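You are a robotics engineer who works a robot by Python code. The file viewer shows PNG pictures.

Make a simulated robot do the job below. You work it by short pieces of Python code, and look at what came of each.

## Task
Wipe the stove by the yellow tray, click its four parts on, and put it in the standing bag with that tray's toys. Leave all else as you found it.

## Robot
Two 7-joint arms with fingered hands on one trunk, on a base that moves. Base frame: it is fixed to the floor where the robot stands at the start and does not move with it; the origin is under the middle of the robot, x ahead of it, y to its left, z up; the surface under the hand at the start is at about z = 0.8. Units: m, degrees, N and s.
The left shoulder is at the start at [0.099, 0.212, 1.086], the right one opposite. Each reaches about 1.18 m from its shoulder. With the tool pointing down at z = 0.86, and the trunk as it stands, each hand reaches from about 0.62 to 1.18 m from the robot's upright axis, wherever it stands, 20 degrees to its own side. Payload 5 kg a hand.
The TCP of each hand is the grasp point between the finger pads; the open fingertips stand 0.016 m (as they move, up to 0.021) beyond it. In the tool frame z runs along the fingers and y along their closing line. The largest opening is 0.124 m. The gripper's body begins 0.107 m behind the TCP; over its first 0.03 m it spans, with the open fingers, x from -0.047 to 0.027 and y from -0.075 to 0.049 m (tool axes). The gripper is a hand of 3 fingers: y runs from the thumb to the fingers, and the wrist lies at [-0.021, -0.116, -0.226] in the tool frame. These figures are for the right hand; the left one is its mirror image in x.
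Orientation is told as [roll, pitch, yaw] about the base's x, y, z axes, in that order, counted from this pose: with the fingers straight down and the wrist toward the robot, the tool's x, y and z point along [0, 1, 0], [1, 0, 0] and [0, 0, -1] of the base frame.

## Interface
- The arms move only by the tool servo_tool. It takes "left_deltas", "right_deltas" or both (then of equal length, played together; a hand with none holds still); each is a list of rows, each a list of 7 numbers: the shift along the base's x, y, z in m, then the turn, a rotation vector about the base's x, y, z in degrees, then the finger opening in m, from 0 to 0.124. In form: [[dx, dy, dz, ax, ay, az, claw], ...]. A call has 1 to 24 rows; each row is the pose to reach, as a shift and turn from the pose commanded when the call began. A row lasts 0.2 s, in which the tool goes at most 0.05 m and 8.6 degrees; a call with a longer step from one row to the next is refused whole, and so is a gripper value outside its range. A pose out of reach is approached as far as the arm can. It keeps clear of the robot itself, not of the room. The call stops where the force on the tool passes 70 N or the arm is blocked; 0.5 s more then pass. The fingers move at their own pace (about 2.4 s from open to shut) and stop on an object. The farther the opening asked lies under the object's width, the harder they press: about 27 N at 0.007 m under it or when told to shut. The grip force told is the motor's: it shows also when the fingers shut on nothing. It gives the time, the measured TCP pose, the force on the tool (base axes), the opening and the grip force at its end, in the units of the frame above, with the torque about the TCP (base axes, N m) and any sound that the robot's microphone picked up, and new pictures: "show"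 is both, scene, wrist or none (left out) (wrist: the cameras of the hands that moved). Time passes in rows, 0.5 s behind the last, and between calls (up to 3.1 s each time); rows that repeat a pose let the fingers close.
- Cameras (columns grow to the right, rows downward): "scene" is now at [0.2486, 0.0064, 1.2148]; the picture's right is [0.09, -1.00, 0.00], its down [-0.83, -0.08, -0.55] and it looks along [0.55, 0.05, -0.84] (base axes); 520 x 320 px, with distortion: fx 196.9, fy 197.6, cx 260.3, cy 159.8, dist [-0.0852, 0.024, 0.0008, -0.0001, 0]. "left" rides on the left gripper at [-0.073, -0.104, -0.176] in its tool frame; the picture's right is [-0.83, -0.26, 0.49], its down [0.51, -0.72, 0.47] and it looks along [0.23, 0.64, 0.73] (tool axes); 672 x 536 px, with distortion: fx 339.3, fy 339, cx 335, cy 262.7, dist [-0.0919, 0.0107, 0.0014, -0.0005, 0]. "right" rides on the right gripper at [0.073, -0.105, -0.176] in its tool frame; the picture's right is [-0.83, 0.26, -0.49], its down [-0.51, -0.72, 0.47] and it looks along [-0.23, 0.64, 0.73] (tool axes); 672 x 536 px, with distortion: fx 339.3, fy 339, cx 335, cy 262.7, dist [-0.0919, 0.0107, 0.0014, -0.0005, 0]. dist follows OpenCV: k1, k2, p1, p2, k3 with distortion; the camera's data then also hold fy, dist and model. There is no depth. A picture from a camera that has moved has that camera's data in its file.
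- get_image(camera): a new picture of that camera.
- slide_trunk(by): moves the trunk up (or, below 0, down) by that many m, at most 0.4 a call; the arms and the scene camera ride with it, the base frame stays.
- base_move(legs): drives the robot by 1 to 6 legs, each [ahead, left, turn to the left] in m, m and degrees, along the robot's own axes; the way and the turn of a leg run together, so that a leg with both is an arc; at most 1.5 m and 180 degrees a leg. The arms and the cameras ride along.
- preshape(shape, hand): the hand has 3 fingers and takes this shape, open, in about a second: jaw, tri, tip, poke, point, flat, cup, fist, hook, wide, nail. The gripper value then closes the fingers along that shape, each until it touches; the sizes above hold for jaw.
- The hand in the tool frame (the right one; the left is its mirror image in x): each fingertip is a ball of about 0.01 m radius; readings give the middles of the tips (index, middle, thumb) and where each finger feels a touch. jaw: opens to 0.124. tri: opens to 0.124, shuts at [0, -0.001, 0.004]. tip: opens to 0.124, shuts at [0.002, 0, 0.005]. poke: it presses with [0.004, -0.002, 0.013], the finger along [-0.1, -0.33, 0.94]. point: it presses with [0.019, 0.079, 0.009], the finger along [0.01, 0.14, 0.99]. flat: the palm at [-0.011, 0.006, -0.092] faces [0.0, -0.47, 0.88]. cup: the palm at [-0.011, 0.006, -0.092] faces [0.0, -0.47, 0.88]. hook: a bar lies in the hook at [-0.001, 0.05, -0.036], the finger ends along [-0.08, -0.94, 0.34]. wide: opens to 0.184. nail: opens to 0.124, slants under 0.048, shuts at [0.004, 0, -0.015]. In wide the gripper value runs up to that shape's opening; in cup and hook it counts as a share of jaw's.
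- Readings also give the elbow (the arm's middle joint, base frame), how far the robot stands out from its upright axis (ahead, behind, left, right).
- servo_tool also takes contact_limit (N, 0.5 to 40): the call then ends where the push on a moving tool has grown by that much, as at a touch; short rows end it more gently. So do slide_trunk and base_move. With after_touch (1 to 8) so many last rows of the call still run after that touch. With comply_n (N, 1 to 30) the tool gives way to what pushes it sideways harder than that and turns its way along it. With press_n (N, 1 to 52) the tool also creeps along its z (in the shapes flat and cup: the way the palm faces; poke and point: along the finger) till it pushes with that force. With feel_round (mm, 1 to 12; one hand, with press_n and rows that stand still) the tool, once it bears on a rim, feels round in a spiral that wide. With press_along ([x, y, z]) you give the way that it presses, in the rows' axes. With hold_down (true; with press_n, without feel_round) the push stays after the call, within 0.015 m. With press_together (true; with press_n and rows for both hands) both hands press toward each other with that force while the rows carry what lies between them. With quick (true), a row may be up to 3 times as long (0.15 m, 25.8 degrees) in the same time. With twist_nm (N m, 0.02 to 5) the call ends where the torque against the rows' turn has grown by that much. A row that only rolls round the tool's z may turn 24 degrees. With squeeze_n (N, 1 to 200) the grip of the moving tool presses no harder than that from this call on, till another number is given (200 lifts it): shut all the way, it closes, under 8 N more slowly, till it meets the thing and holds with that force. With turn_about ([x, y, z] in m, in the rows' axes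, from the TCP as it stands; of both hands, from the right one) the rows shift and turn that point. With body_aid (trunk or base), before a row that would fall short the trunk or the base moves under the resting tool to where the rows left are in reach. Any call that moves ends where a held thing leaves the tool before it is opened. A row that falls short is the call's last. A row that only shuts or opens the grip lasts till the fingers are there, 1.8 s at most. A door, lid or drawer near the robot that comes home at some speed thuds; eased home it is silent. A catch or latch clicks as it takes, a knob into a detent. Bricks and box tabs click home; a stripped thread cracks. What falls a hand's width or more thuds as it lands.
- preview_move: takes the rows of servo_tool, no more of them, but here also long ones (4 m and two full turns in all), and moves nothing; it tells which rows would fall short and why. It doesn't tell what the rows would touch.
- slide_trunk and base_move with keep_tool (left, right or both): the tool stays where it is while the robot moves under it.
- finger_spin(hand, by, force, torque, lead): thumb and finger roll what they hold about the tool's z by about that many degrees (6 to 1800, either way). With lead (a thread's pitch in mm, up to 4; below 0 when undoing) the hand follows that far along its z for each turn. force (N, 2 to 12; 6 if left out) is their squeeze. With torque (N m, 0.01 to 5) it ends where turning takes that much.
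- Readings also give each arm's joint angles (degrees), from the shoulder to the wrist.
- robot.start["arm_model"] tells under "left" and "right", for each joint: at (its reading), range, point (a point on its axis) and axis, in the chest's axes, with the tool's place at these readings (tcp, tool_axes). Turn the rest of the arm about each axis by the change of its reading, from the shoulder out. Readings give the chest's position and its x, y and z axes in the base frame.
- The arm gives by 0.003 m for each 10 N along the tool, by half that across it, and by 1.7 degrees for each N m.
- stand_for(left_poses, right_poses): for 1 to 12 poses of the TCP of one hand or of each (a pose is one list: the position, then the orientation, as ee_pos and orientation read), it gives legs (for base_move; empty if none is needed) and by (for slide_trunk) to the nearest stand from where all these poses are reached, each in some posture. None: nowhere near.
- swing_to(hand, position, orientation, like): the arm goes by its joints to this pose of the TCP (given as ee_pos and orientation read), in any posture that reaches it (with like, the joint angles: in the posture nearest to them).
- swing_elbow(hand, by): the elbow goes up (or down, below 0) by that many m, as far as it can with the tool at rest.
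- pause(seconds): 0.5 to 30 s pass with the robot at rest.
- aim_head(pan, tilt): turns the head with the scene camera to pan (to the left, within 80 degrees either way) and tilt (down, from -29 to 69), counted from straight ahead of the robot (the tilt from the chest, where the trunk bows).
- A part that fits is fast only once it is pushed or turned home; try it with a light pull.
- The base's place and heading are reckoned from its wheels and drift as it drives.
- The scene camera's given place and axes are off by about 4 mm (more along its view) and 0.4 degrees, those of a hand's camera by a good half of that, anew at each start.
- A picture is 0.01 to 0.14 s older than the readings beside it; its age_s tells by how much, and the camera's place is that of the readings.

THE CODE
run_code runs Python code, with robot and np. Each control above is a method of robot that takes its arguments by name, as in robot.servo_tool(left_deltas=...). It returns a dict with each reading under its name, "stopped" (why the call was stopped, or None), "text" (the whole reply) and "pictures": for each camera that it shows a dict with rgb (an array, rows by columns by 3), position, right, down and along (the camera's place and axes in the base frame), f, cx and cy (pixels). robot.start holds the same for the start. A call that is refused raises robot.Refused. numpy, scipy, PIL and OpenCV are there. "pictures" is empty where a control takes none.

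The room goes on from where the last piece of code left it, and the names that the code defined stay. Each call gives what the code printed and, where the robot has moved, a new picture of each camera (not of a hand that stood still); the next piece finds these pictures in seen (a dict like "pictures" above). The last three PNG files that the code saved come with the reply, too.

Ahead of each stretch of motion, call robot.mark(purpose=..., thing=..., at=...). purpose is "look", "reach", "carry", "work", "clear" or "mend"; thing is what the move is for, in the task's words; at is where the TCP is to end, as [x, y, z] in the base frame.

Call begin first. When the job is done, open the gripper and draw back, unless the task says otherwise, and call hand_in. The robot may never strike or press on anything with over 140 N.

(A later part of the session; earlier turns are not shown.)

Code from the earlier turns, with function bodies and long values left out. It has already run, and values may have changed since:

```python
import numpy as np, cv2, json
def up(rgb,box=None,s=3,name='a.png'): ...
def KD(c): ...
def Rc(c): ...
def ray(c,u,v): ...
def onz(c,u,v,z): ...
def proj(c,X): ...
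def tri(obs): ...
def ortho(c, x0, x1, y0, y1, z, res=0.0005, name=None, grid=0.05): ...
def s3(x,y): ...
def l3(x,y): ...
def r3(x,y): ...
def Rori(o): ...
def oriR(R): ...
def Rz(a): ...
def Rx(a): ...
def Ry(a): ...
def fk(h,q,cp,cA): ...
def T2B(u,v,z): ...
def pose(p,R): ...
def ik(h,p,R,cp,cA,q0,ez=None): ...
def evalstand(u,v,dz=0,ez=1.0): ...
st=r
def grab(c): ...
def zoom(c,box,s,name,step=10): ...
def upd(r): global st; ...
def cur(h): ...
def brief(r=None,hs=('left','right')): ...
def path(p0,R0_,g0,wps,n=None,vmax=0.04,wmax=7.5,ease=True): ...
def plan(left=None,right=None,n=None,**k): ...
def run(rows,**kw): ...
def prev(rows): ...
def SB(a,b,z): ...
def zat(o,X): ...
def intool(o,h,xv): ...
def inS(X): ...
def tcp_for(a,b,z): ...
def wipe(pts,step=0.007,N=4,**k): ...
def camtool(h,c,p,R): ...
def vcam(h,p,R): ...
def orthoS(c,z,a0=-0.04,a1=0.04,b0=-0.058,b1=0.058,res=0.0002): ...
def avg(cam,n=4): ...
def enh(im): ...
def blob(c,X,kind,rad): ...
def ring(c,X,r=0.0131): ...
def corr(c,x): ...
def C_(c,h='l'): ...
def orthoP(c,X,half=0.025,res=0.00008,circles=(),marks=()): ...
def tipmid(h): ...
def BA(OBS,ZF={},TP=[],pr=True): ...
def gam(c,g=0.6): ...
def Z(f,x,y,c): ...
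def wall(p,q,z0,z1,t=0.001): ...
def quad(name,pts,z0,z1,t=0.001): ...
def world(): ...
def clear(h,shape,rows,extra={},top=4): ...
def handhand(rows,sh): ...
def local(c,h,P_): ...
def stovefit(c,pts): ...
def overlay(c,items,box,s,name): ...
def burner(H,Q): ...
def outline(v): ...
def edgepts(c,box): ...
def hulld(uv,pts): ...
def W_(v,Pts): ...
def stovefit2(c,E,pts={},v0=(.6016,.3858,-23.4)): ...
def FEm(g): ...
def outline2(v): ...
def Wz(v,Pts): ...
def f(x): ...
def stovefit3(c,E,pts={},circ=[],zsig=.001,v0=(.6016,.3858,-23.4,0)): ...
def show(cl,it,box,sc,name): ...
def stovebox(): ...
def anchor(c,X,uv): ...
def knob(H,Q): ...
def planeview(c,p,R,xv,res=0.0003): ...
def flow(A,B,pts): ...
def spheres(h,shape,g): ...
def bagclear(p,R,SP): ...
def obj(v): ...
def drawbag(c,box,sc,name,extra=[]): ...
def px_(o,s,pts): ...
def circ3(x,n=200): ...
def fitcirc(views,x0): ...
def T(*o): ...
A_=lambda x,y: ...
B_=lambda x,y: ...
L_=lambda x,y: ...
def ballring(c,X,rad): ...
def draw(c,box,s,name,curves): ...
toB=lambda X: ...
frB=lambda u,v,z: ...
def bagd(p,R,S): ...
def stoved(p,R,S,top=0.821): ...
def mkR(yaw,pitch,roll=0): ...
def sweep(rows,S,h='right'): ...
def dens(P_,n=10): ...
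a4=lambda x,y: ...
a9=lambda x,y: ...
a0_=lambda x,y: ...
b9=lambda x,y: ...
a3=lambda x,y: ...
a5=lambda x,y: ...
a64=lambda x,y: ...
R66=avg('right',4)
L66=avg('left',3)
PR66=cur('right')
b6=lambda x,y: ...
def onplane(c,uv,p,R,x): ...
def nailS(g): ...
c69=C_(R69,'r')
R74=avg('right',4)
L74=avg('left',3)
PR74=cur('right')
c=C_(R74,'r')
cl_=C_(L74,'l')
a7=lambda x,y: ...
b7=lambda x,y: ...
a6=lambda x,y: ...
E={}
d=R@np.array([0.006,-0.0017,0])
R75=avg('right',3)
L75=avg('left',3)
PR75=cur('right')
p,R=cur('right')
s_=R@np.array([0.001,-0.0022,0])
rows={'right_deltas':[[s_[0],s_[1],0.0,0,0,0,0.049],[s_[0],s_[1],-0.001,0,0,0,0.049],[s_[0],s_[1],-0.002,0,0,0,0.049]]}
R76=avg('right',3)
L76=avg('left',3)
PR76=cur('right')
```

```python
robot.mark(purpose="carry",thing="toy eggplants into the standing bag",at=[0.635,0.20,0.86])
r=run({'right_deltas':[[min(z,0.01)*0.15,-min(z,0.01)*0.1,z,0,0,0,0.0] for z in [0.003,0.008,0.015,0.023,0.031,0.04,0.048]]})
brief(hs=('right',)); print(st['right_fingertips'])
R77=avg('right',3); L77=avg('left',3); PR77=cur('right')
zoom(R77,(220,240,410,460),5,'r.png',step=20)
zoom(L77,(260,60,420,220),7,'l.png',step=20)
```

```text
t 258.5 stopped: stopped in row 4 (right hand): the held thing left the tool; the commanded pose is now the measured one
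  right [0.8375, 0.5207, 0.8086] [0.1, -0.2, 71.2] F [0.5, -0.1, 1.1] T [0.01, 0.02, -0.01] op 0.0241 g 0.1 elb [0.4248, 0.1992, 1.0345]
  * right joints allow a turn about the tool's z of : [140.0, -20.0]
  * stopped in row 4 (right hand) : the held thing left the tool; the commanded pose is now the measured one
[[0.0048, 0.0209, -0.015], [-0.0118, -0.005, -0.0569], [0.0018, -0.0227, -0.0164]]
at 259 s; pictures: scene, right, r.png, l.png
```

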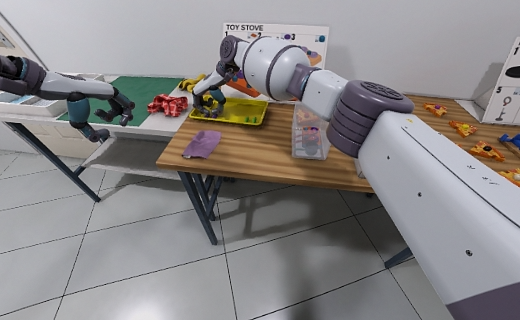

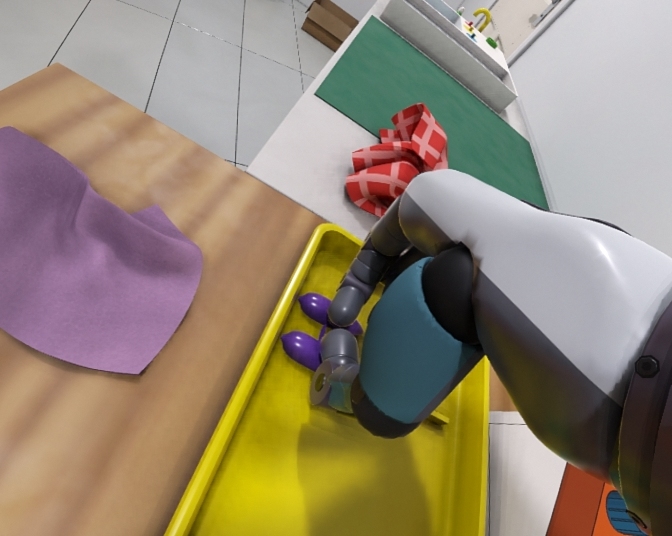

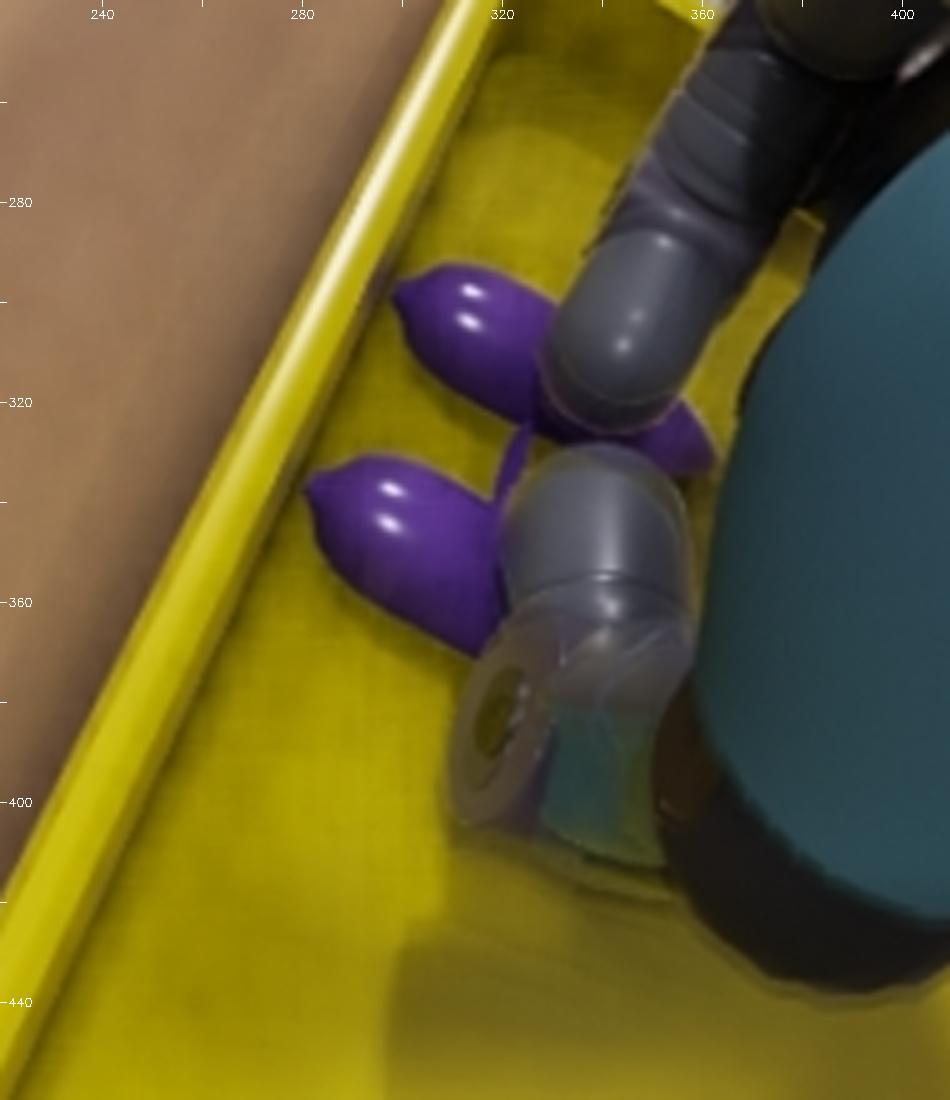

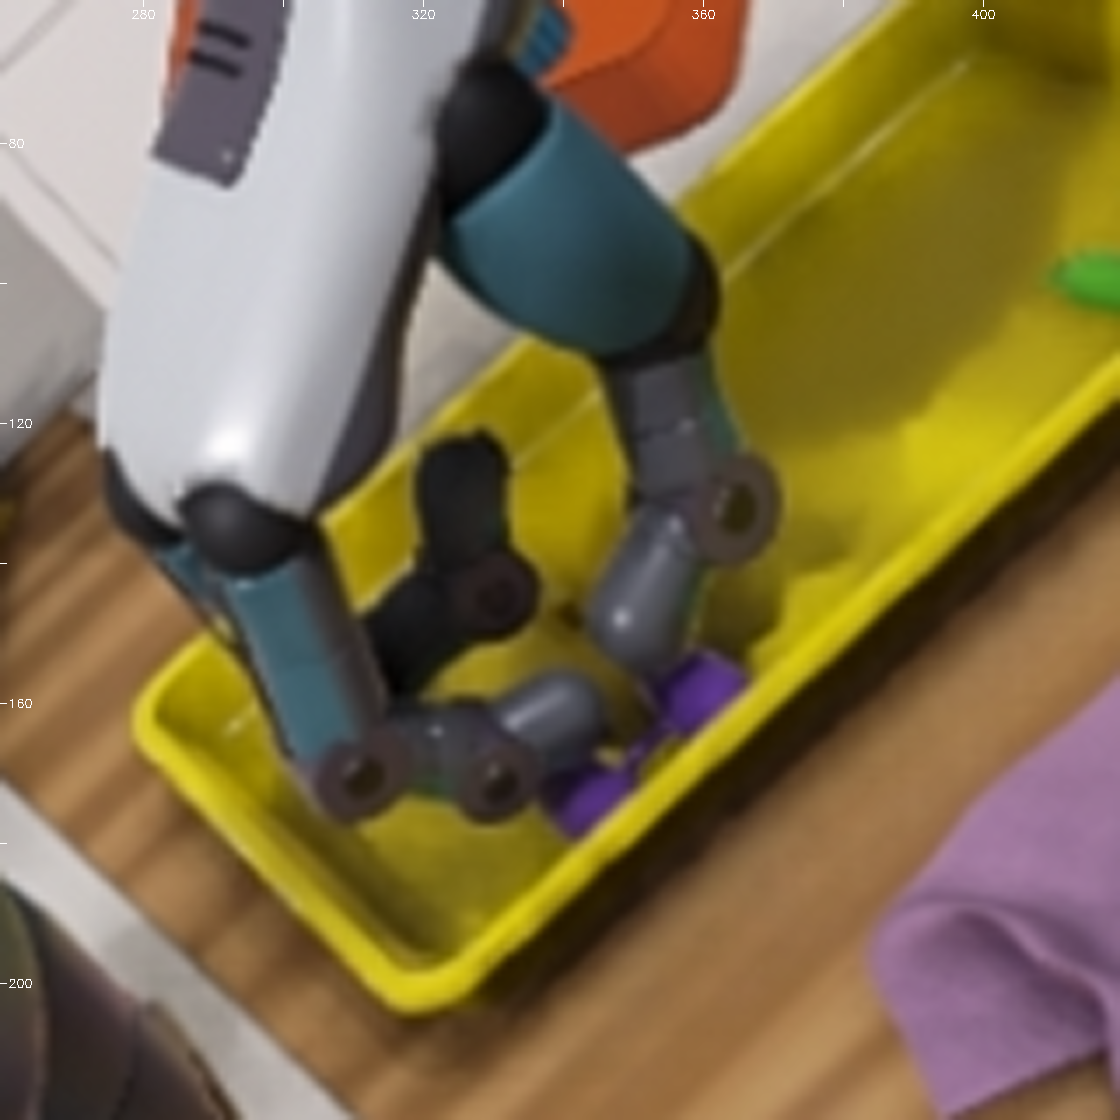

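```python
R78=avg('right',4); c=C_(R78,'r'); p,R=cur('right')
zoom(R78,(220,240,410,460),5,'r.png',step=20)
c74=C_(R74,'r'); p4,R4_=PR74
def tool(c,p,R,o,s,pts,z): return [np.round(R.T@(onz(c,*u,z)-p),4) for u in px_(o,s,pts)]
print('before (R74)',tool(c74,p4,R4_,(220,240),6,[(388,385),(281,605),(540,535),(503,628),(757,575)],0.804))
print('now',tool(c,p,R,(220,240),5,[(392,295),(304,487),(528,425),(500,502),(715,462)],0.804))
c76=C_(R76,'r'); p76,R76_=PR76
print('in grip',tool(c76,p76,R76_,(220,220),6,[(527,445),(423,685),(697,600),(661,705)],0.804))
c75=C_(R75,'r'); p75,R75_=PR75
print('straddle',tool(c75,p75,R75_,(220,220),6,[(533,422),(433,652),(697,572),(660,675)],0.804))
print('wall top',tool(c76,p76,R76_,(220,220),6,[(770,42),(870,105),(1085,240)],0.82), p76, p)
```

```text
before (R74) [array([0.0337, 0.017 , 0.0238]), array([ 0.0346, -0.0129,  0.0237]), array([0.0103, 0.0093, 0.0237]), array([ 0.0106, -0.0032,  0.0236]), array([-0.0173,  0.0186,  0.0236])]
now [array([0.033 , 0.0133, 0.0047]), array([ 0.0338, -0.0162,  0.0046]), array([0.0096, 0.0062, 0.0046]), array([ 0.0098, -0.0056,  0.0046]), array([-0.018 ,  0.0153,  0.0046])]
in grip [array([ 0.0296,  0.0138, -0.0039]), array([ 0.0302, -0.0162, -0.004 ]), array([ 0.0061,  0.0074, -0.004 ]), array([ 0.0064, -0.0057, -0.004 ])]
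straddle [array([ 0.03  ,  0.0201, -0.0006]), array([ 0.0307, -0.0102, -0.0008]), array([ 0.0064,  0.0136, -0.0007]), array([ 0.0069,  0.    , -0.0008])]
wall top [array([ 0.0248,  0.0692, -0.0197]), array([ 0.0104,  0.0694, -0.0197]), array([-0.0221,  0.0701, -0.0198])] [0.8351 0.5225 0.8   ] [0.8375 0.5207 0.8086]
at 259 s; pictures: r.png
```

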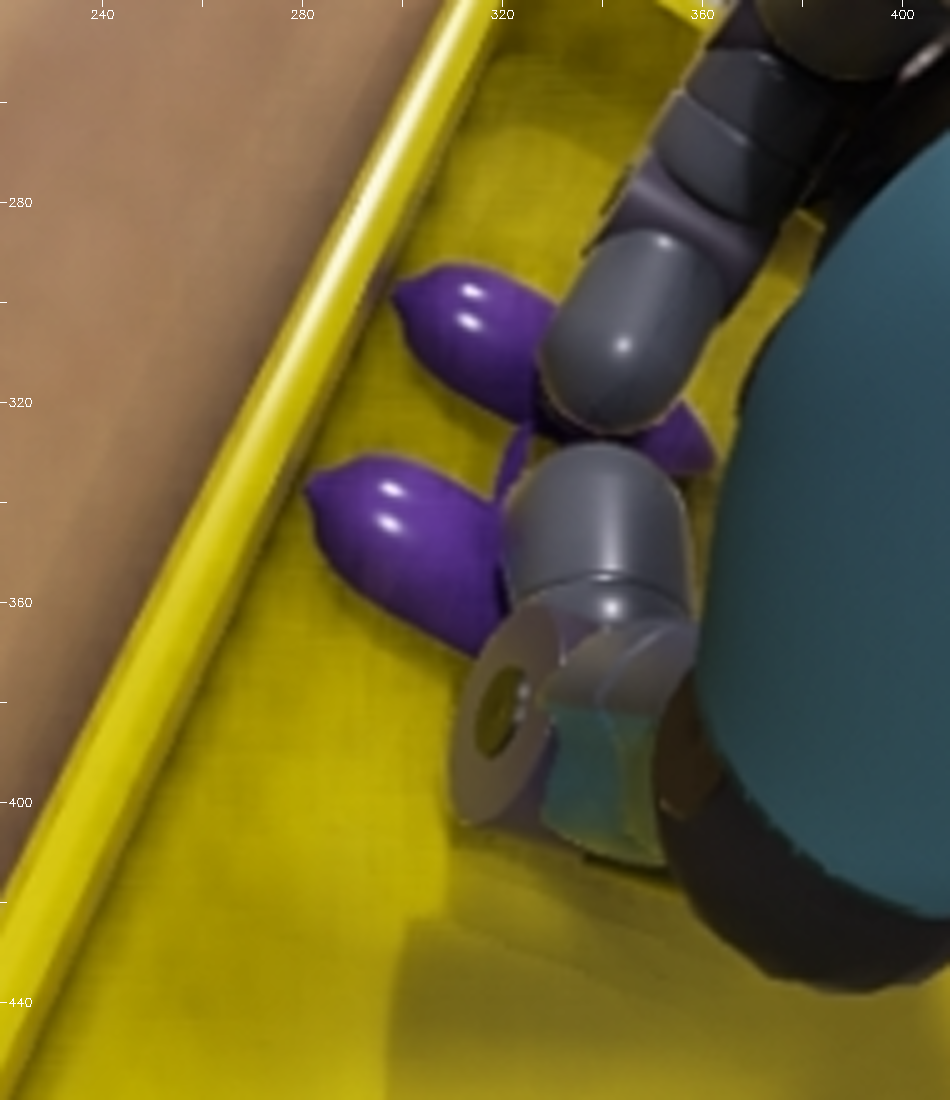

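```python
p,R=cur('right'); s_=R@np.array([0.0045,-0.0003,0])
robot.mark(purpose="mend",thing="toy eggplants (grip slipped, nails down to the floor)",at=[p[0]+s_[0],p[1]+s_[1],0.797])
rows={'right_deltas':[[s_[0]*a,s_[1]*a,z,0,0,0,0.049] for a,z in [(.3,.0015),(.6,.002),(.9,.002),(1,.002),(1,.001),(1,-.002),(1,-.005),(1,-.008)]]}
r=run(rows,contact_limit=2.5)
brief(hs=('right',)); print(st['right_fingertips'])
r=run({'right_deltas':[[0,0,0,0,0,0,0.049]]*5},press_n=3.5)
brief(hs=('right',)); print(st['right_fingertips'])
R79=avg('right',3); L79=avg('left',3); PR79=cur('right')
zoom(R79,(220,220,410,420),6,'r.png',step=20)
zoom(L79,(280,90,420,220),8,'l.png',step=20)
```

```text
t 261.2 stopped: None
  right [0.8333, 0.5224, 0.8018] [0.1, -0.2, 71.2] F [-0.3, 0.9, -0.2] T [0.02, -0.05, -0.03] op 0.0489 g 0.0 elb [0.4255, 0.1988, 1.0314]
  * right joints allow a turn about the tool's z of : [140.0, -20.0]
[[0.0035, 0.0344, -0.0143], [-0.012, -0.0042, -0.0576], [0.0021, -0.0355, -0.0159]]
t 262.4 stopped: None
  right [0.8336, 0.5251, 0.7997] [0.2, -0.4, 71.0] F [0.6, 0.6, 4.5] T [0.1, -0.03, 0.01] op 0.0489 g 0.0 elb [0.4232, 0.1991, 1.0229]
  * left_mean force : [0.02, -0.26, -0.23]
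  * right_mean force : [0.21, 0.16, 1.75]
  * right_touch : [[0.0077, 0.0297, -0.0039], None, None]
  * right joints allow a turn about the tool's z of : [140.0, -20.0]
[[0.0026, 0.0335, -0.0131], [-0.012, -0.0042, -0.0576], [0.0035, -0.0356, -0.0159]]
at 262 s; pictures: scene, right, r.png, l.png
```

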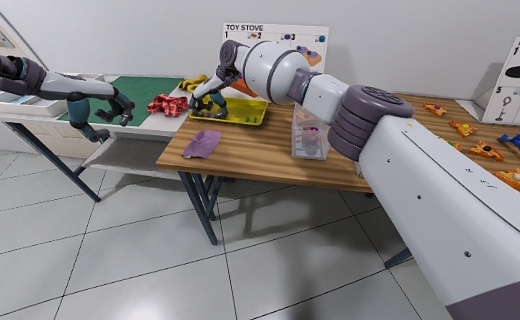

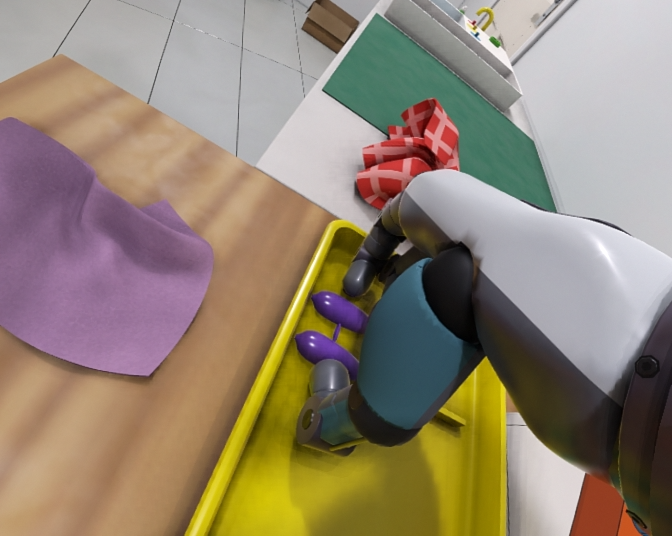

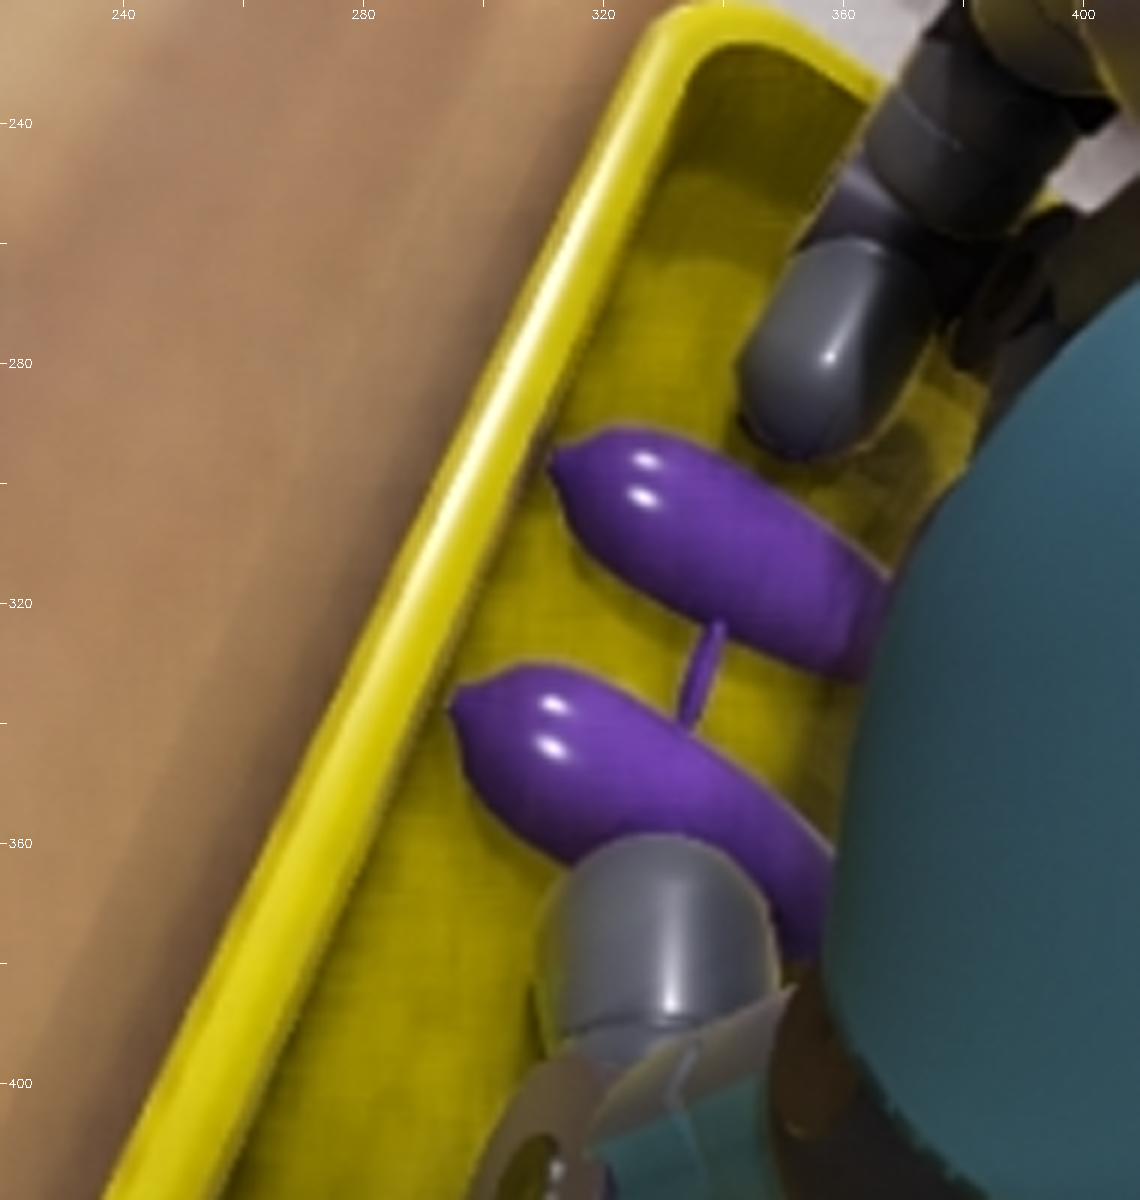

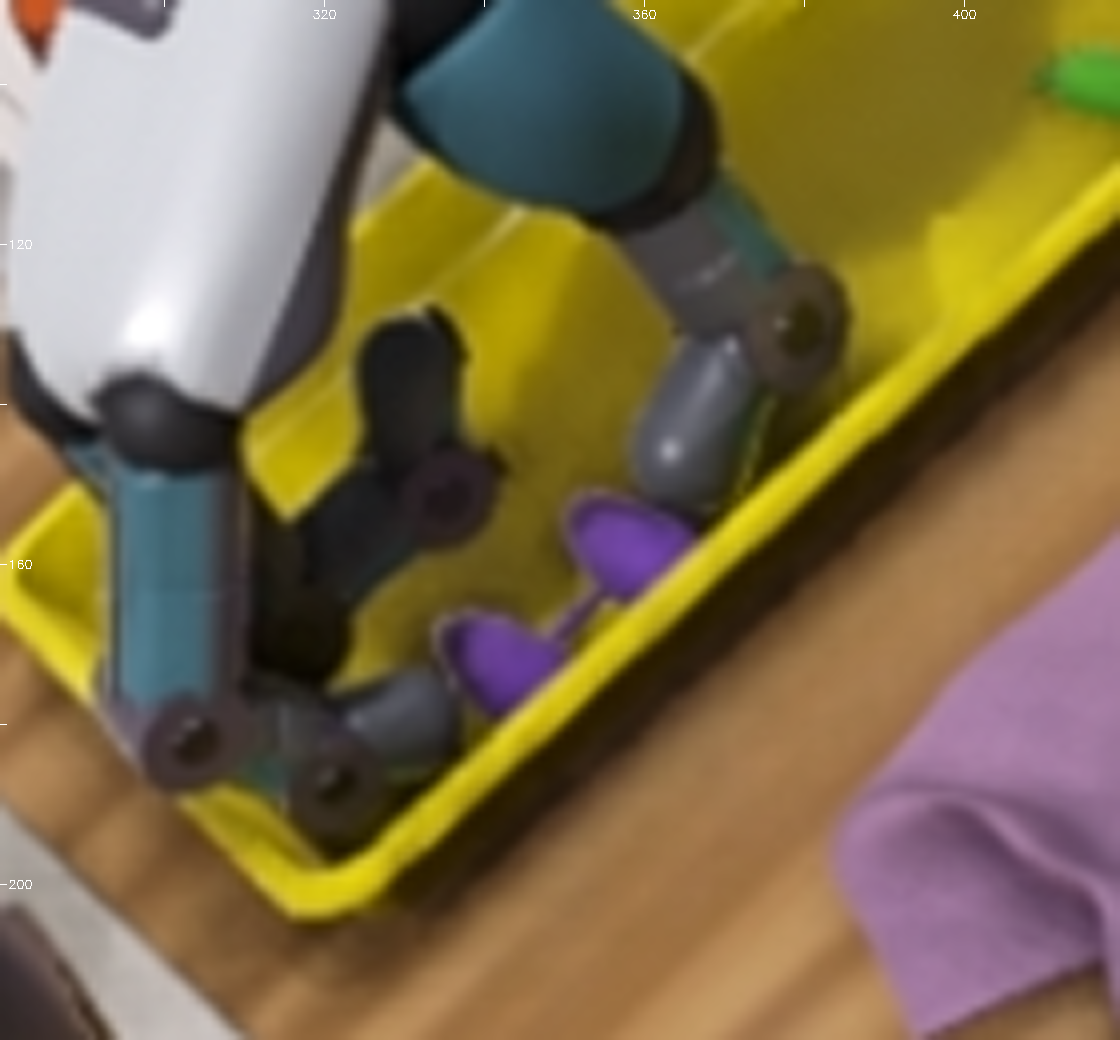

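```python
p,R=cur('right'); ax=R[:,0]*-2.0
r=run({'right_deltas':[[0,0,0,*(ax*a),0.049] for a in (.5,1,1,1)]},press_n=4,turn_about=list(R@np.array([0.003,0.03,-0.004])))
brief(hs=('right',)); print(st['right_fingertips'])
R80=avg('right',3); L80=avg('left',3); PR80=cur('right')
zoom(L80,(280,90,420,220),8,'l.png',step=20)
```

```text
t 263.6 stopped: None
  right [0.8332, 0.5248, 0.7996] [0.6, -2.1, 71.1] F [-0.7, 1.7, 5.8] T [0.01, 0.03, 0.04] op 0.0492 g 0.0 elb [0.4236, 0.1895, 1.0214]
  * left_mean force : [0.24, 0.0, 0.13]
  * right_mean force : [0.3, 0.29, 5.34]
  * right_touch : [[0.0074, 0.03, -0.0025], None, [-0.0016, -0.0312, -0.0055]]
  * right joints allow a turn about the tool's z of : [140.0, -20.0]
[[0.0026, 0.0335, -0.0131], [-0.012, -0.0042, -0.0576], [0.0022, -0.0348, -0.0165]]
at 264 s; pictures: scene, l.png
```

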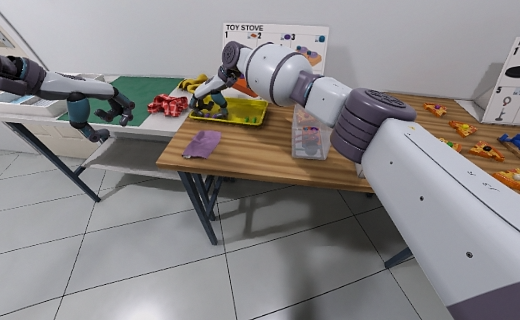

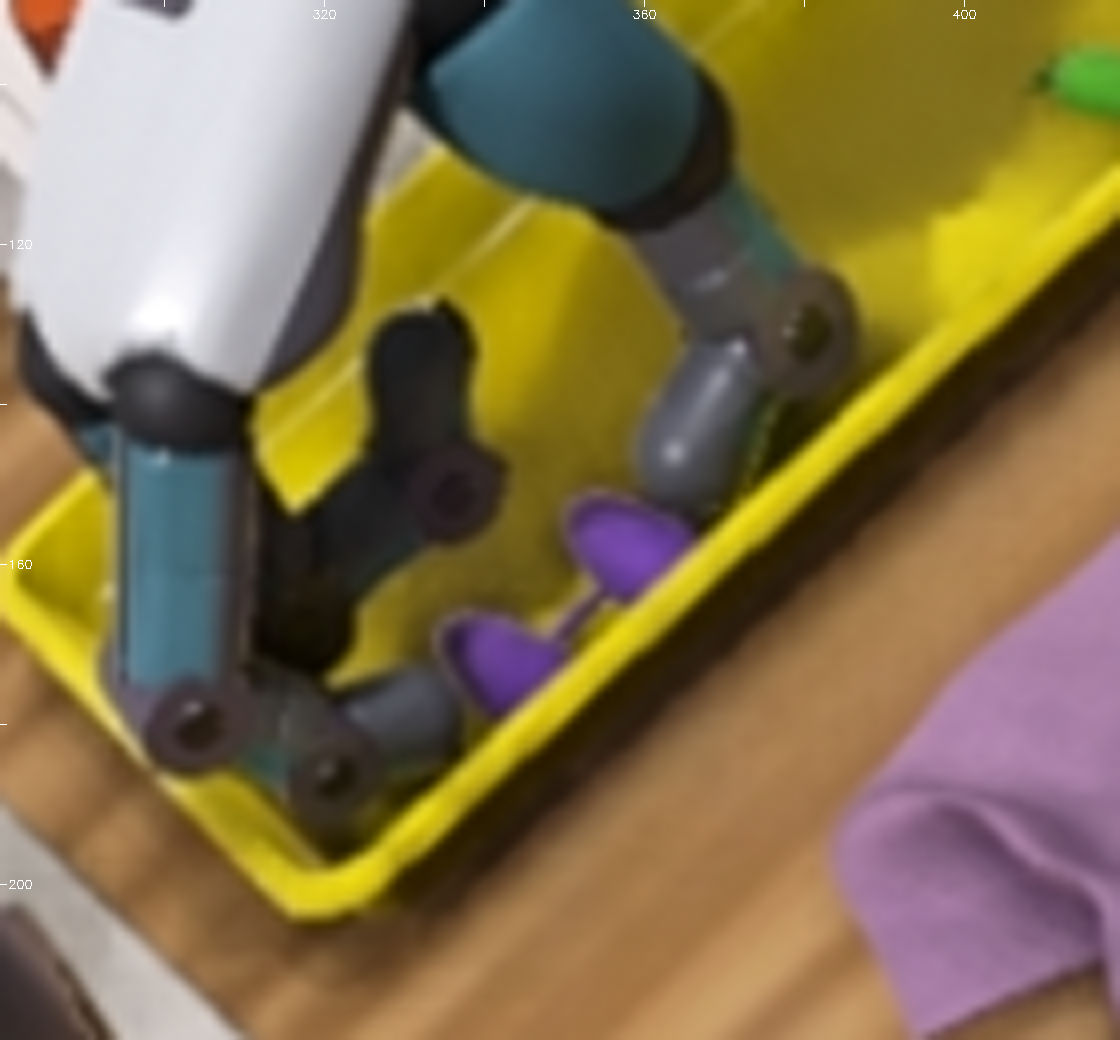

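```python
r=run({'right_deltas':[[0,0,0,0,0,0,0.0]]*3},press_n=4,squeeze_n=6)
brief(hs=('right',)); print(st['right_fingertips'])
R81=avg('right',3); L81=avg('left',3); PR81=cur('right')
zoom(R81,(260,260,400,400),8,'r.png',step=20)
zoom(L81,(300,120,400,210),11,'l.png',step=20)
```

```text
t 264.8 stopped: None
  right [0.8324, 0.5223, 0.7994] [0.4, -1.9, 71.1] F [-0.6, -0.2, 2.5] T [0.04, -0.01, 0.01] op 0.041 g 5.0 elb [0.4226, 0.1913, 1.0211]
  * left_mean force : [-0.07, 0.02, 0.11]
  * right_mean force : [-0.11, 0.19, 3.19]
  * right_touch : [[0.0014, 0.0245, -0.0067], None, [-0.0004, -0.0242, -0.0058]]
  * right joints allow a turn about the tool's z of : [140.0, -20.0]
[[0.003, 0.0297, -0.0147], [-0.0116, -0.0042, -0.062], [0.0031, -0.0318, -0.0172]]
at 265 s; pictures: scene, right, r.png, l.png
```

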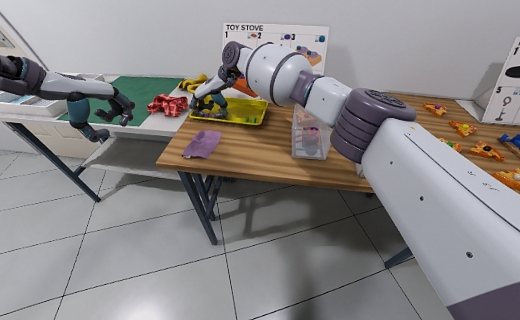

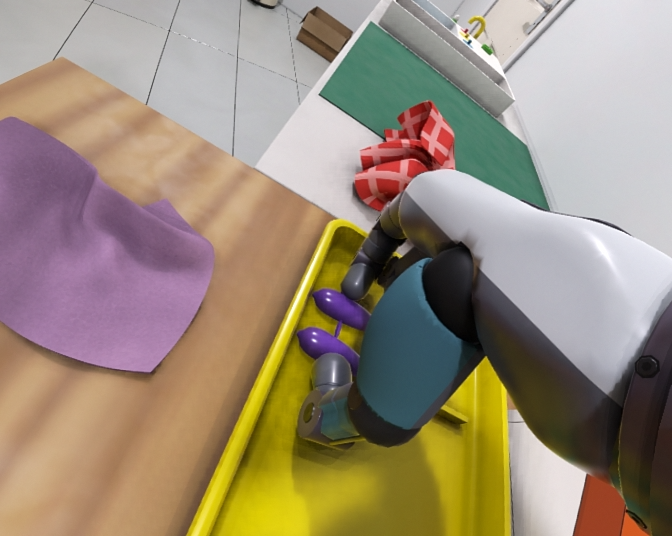

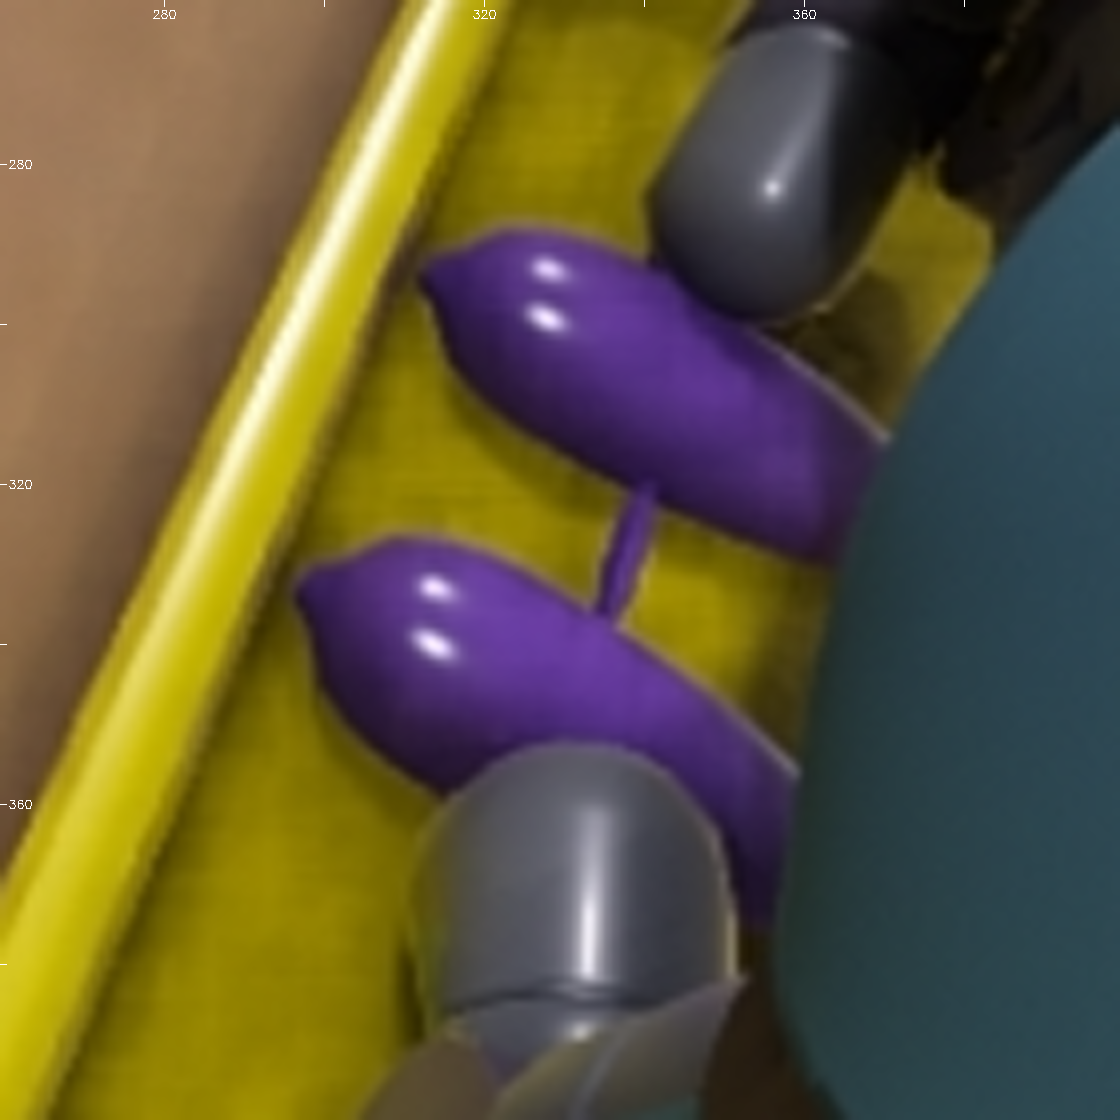

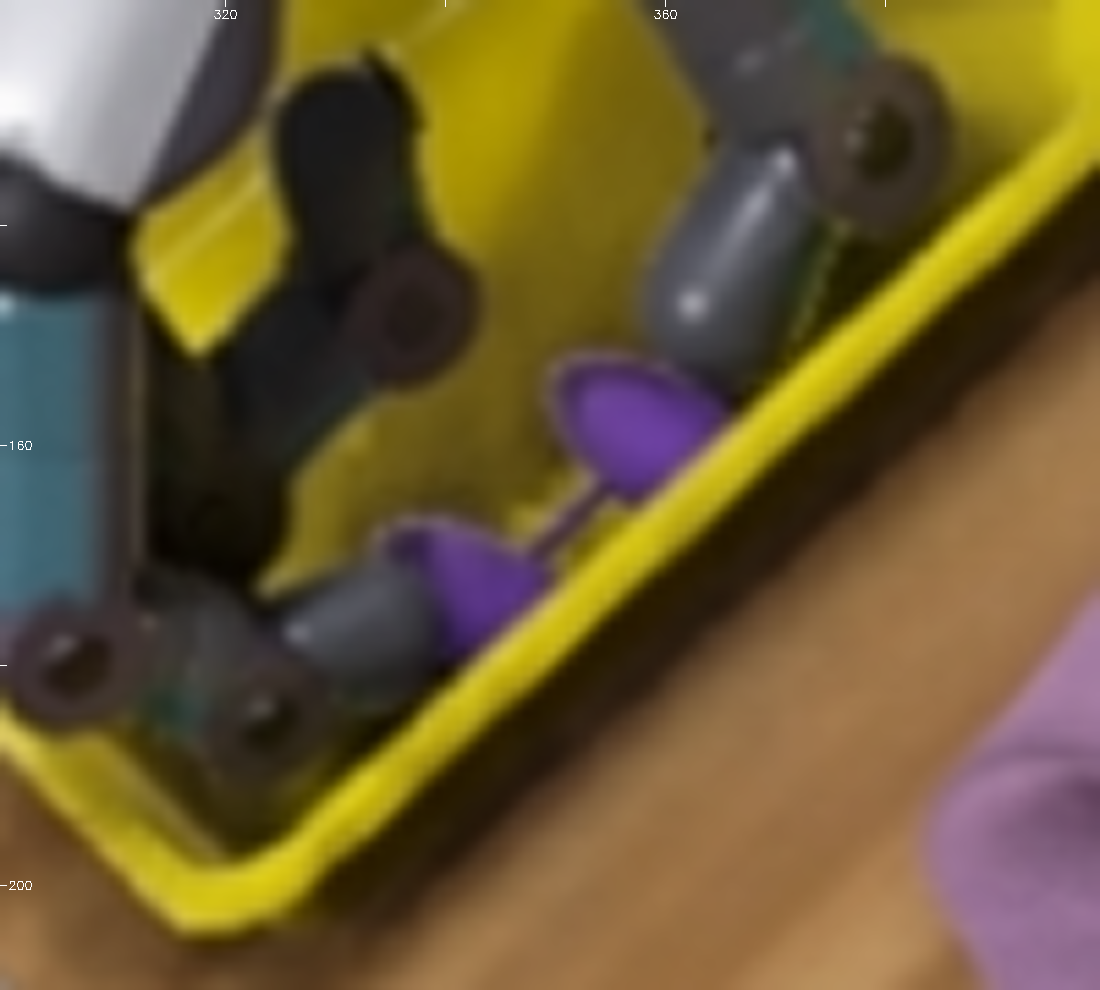

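```python
def atz(c,uv,p,R,z):
    d=onz(c,*uv,0.8)-c['position']; o=R.T@(c['position']-p); dd=R.T@d; return o+dd*(z-o[2])/dd[2]
p6,R6=PR66; c66=C_(R66,'r')
for z in (-0.003,-0.005):
    print('nail edge',[np.round(atz(c66,u,p6,R6,z),4) for u in px_((210,260),6,[(736,298),(770,330),(808,346)])])
print('ball',atz(c66,px_((210,260),6,[(815,255)])[0],p6,R6,-0.0138))
zoom(gam(R66,0.6),(325,285,365,325),24,'r.png',step=10)
zoom(gam(L74,0.6),(300,110,375,185),14,'l.png',step=10)
zoom(gam(L66,0.6),(315,115,375,155),18,'l2.png',step=10)
```

```text
nail edge [array([ 0.0111,  0.0112, -0.003 ]), array([ 0.0062,  0.0098, -0.003 ]), array([ 0.0015,  0.0104, -0.003 ])]
nail edge [array([ 0.0118,  0.0098, -0.005 ]), array([ 0.007 ,  0.0084, -0.005 ]), array([ 0.0023,  0.0091, -0.005 ])]
ball [ 0.0082  0.0135 -0.0138]
at 265 s; pictures: r.png, l.png, l2.png
```

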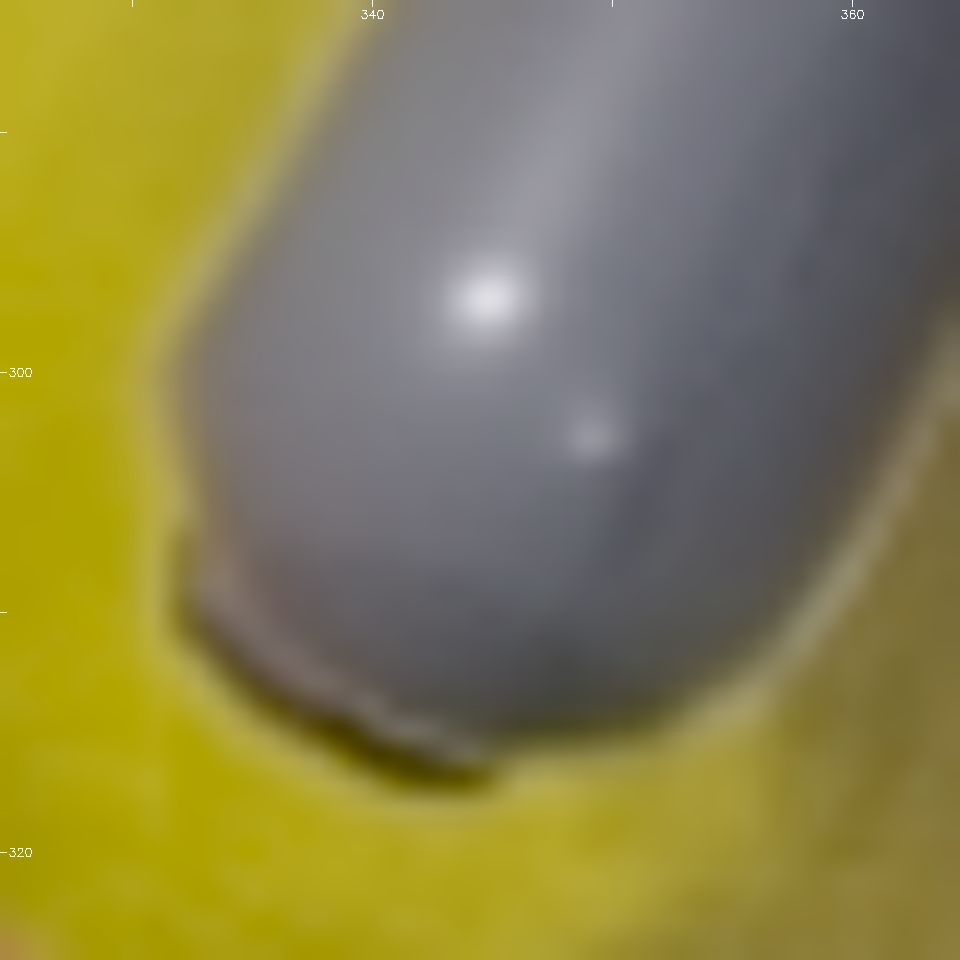

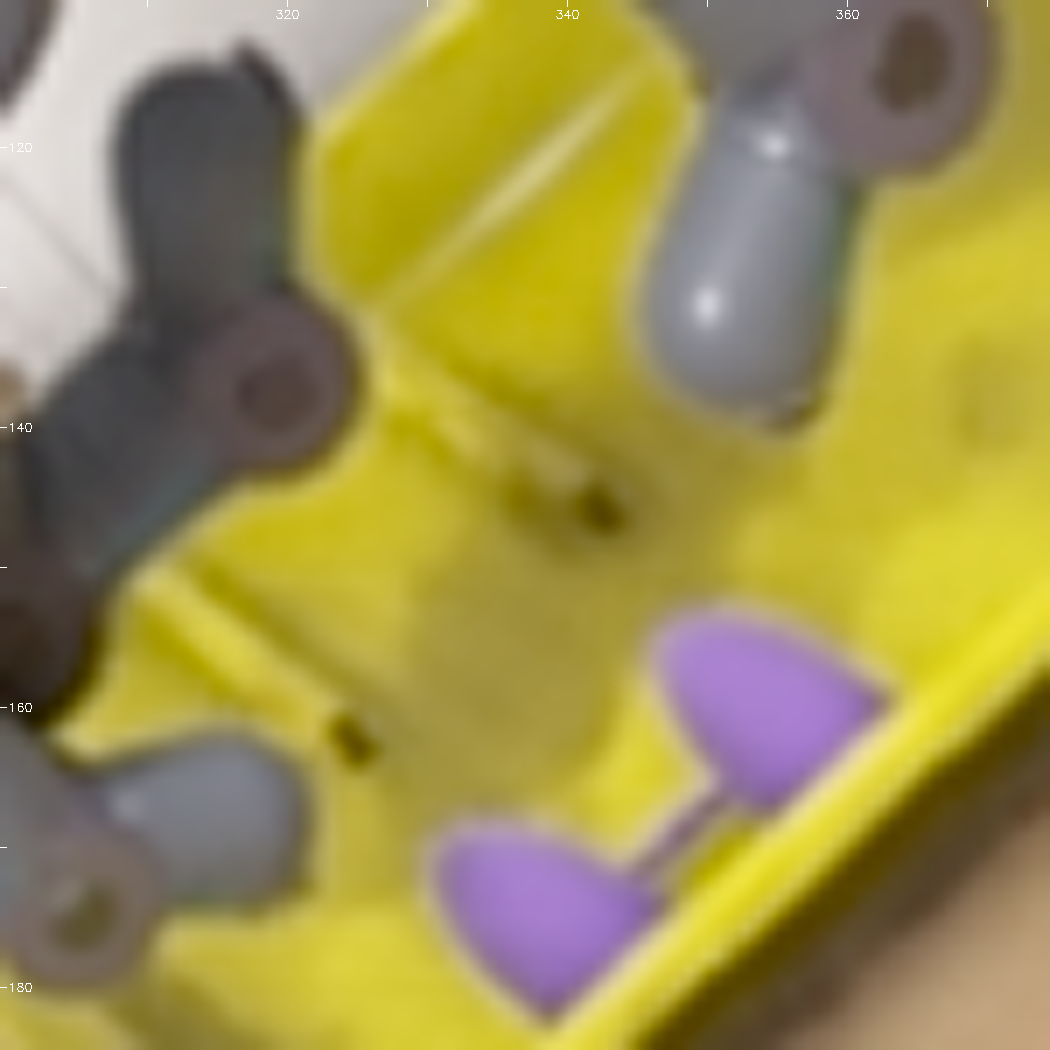

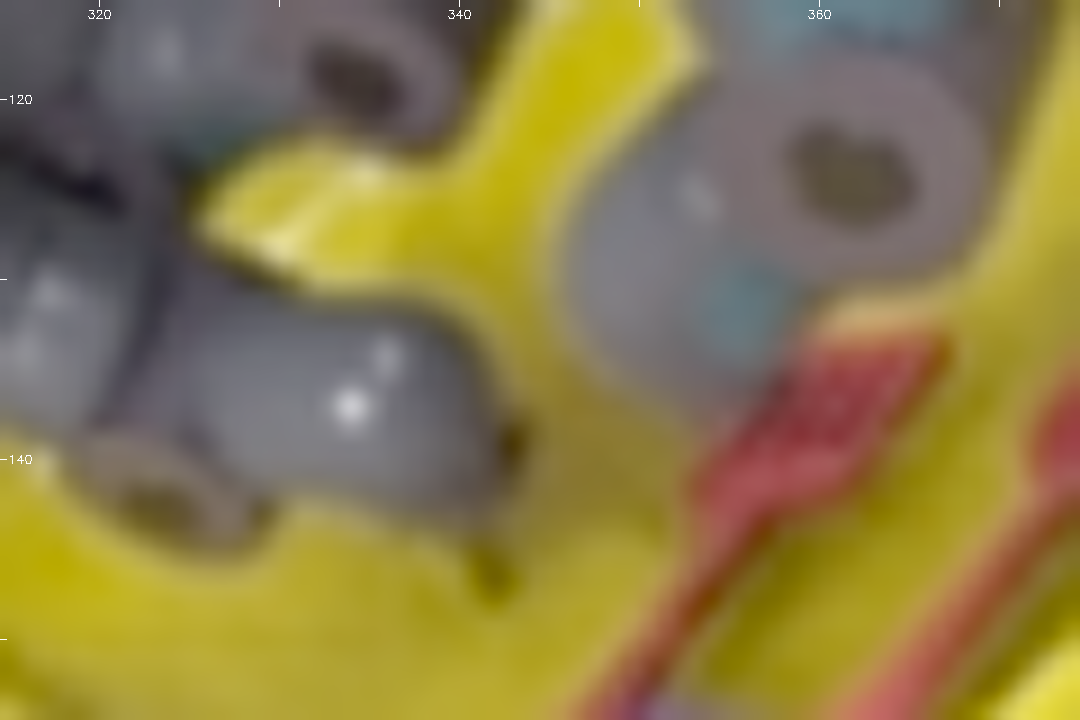

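```python
r=run({'right_deltas':[[0,0,0,0,0,0,0.0]]*4},press_n=9,squeeze_n=14)
brief(hs=('right',)); print(st['right_fingertips'])
R82=avg('right',3); L82=avg('left',3); PR82=cur('right')
zoom(R82,(260,260,400,400),8,'r.png',step=20)
zoom(L82,(300,120,400,210),11,'l.png',step=20)
```

```text
t 265.8 stopped: None
  right [0.8323, 0.5225, 0.7991] [0.2, -2.2, 71.1] F [0.2, -2.5, 9.0] T [0.0, 0.01, -0.01] op 0.0413 g 4.8 elb [0.4226, 0.1895, 1.0191]
  * left_mean force : [0.36, 0.13, 0.11]
  * right_mean force : [-0.22, -1.11, 6.78]
  * right_touch : [[0.0012, 0.0253, -0.0057], None, [0.0005, -0.0241, -0.0057]]
  * right joints allow a turn about the tool's z of : [140.0, -20.0]
[[0.003, 0.0297, -0.0147], [-0.0117, -0.0048, -0.0641], [0.0031, -0.0318, -0.0172]]
at 266 s; pictures: scene, r.png, l.png
```

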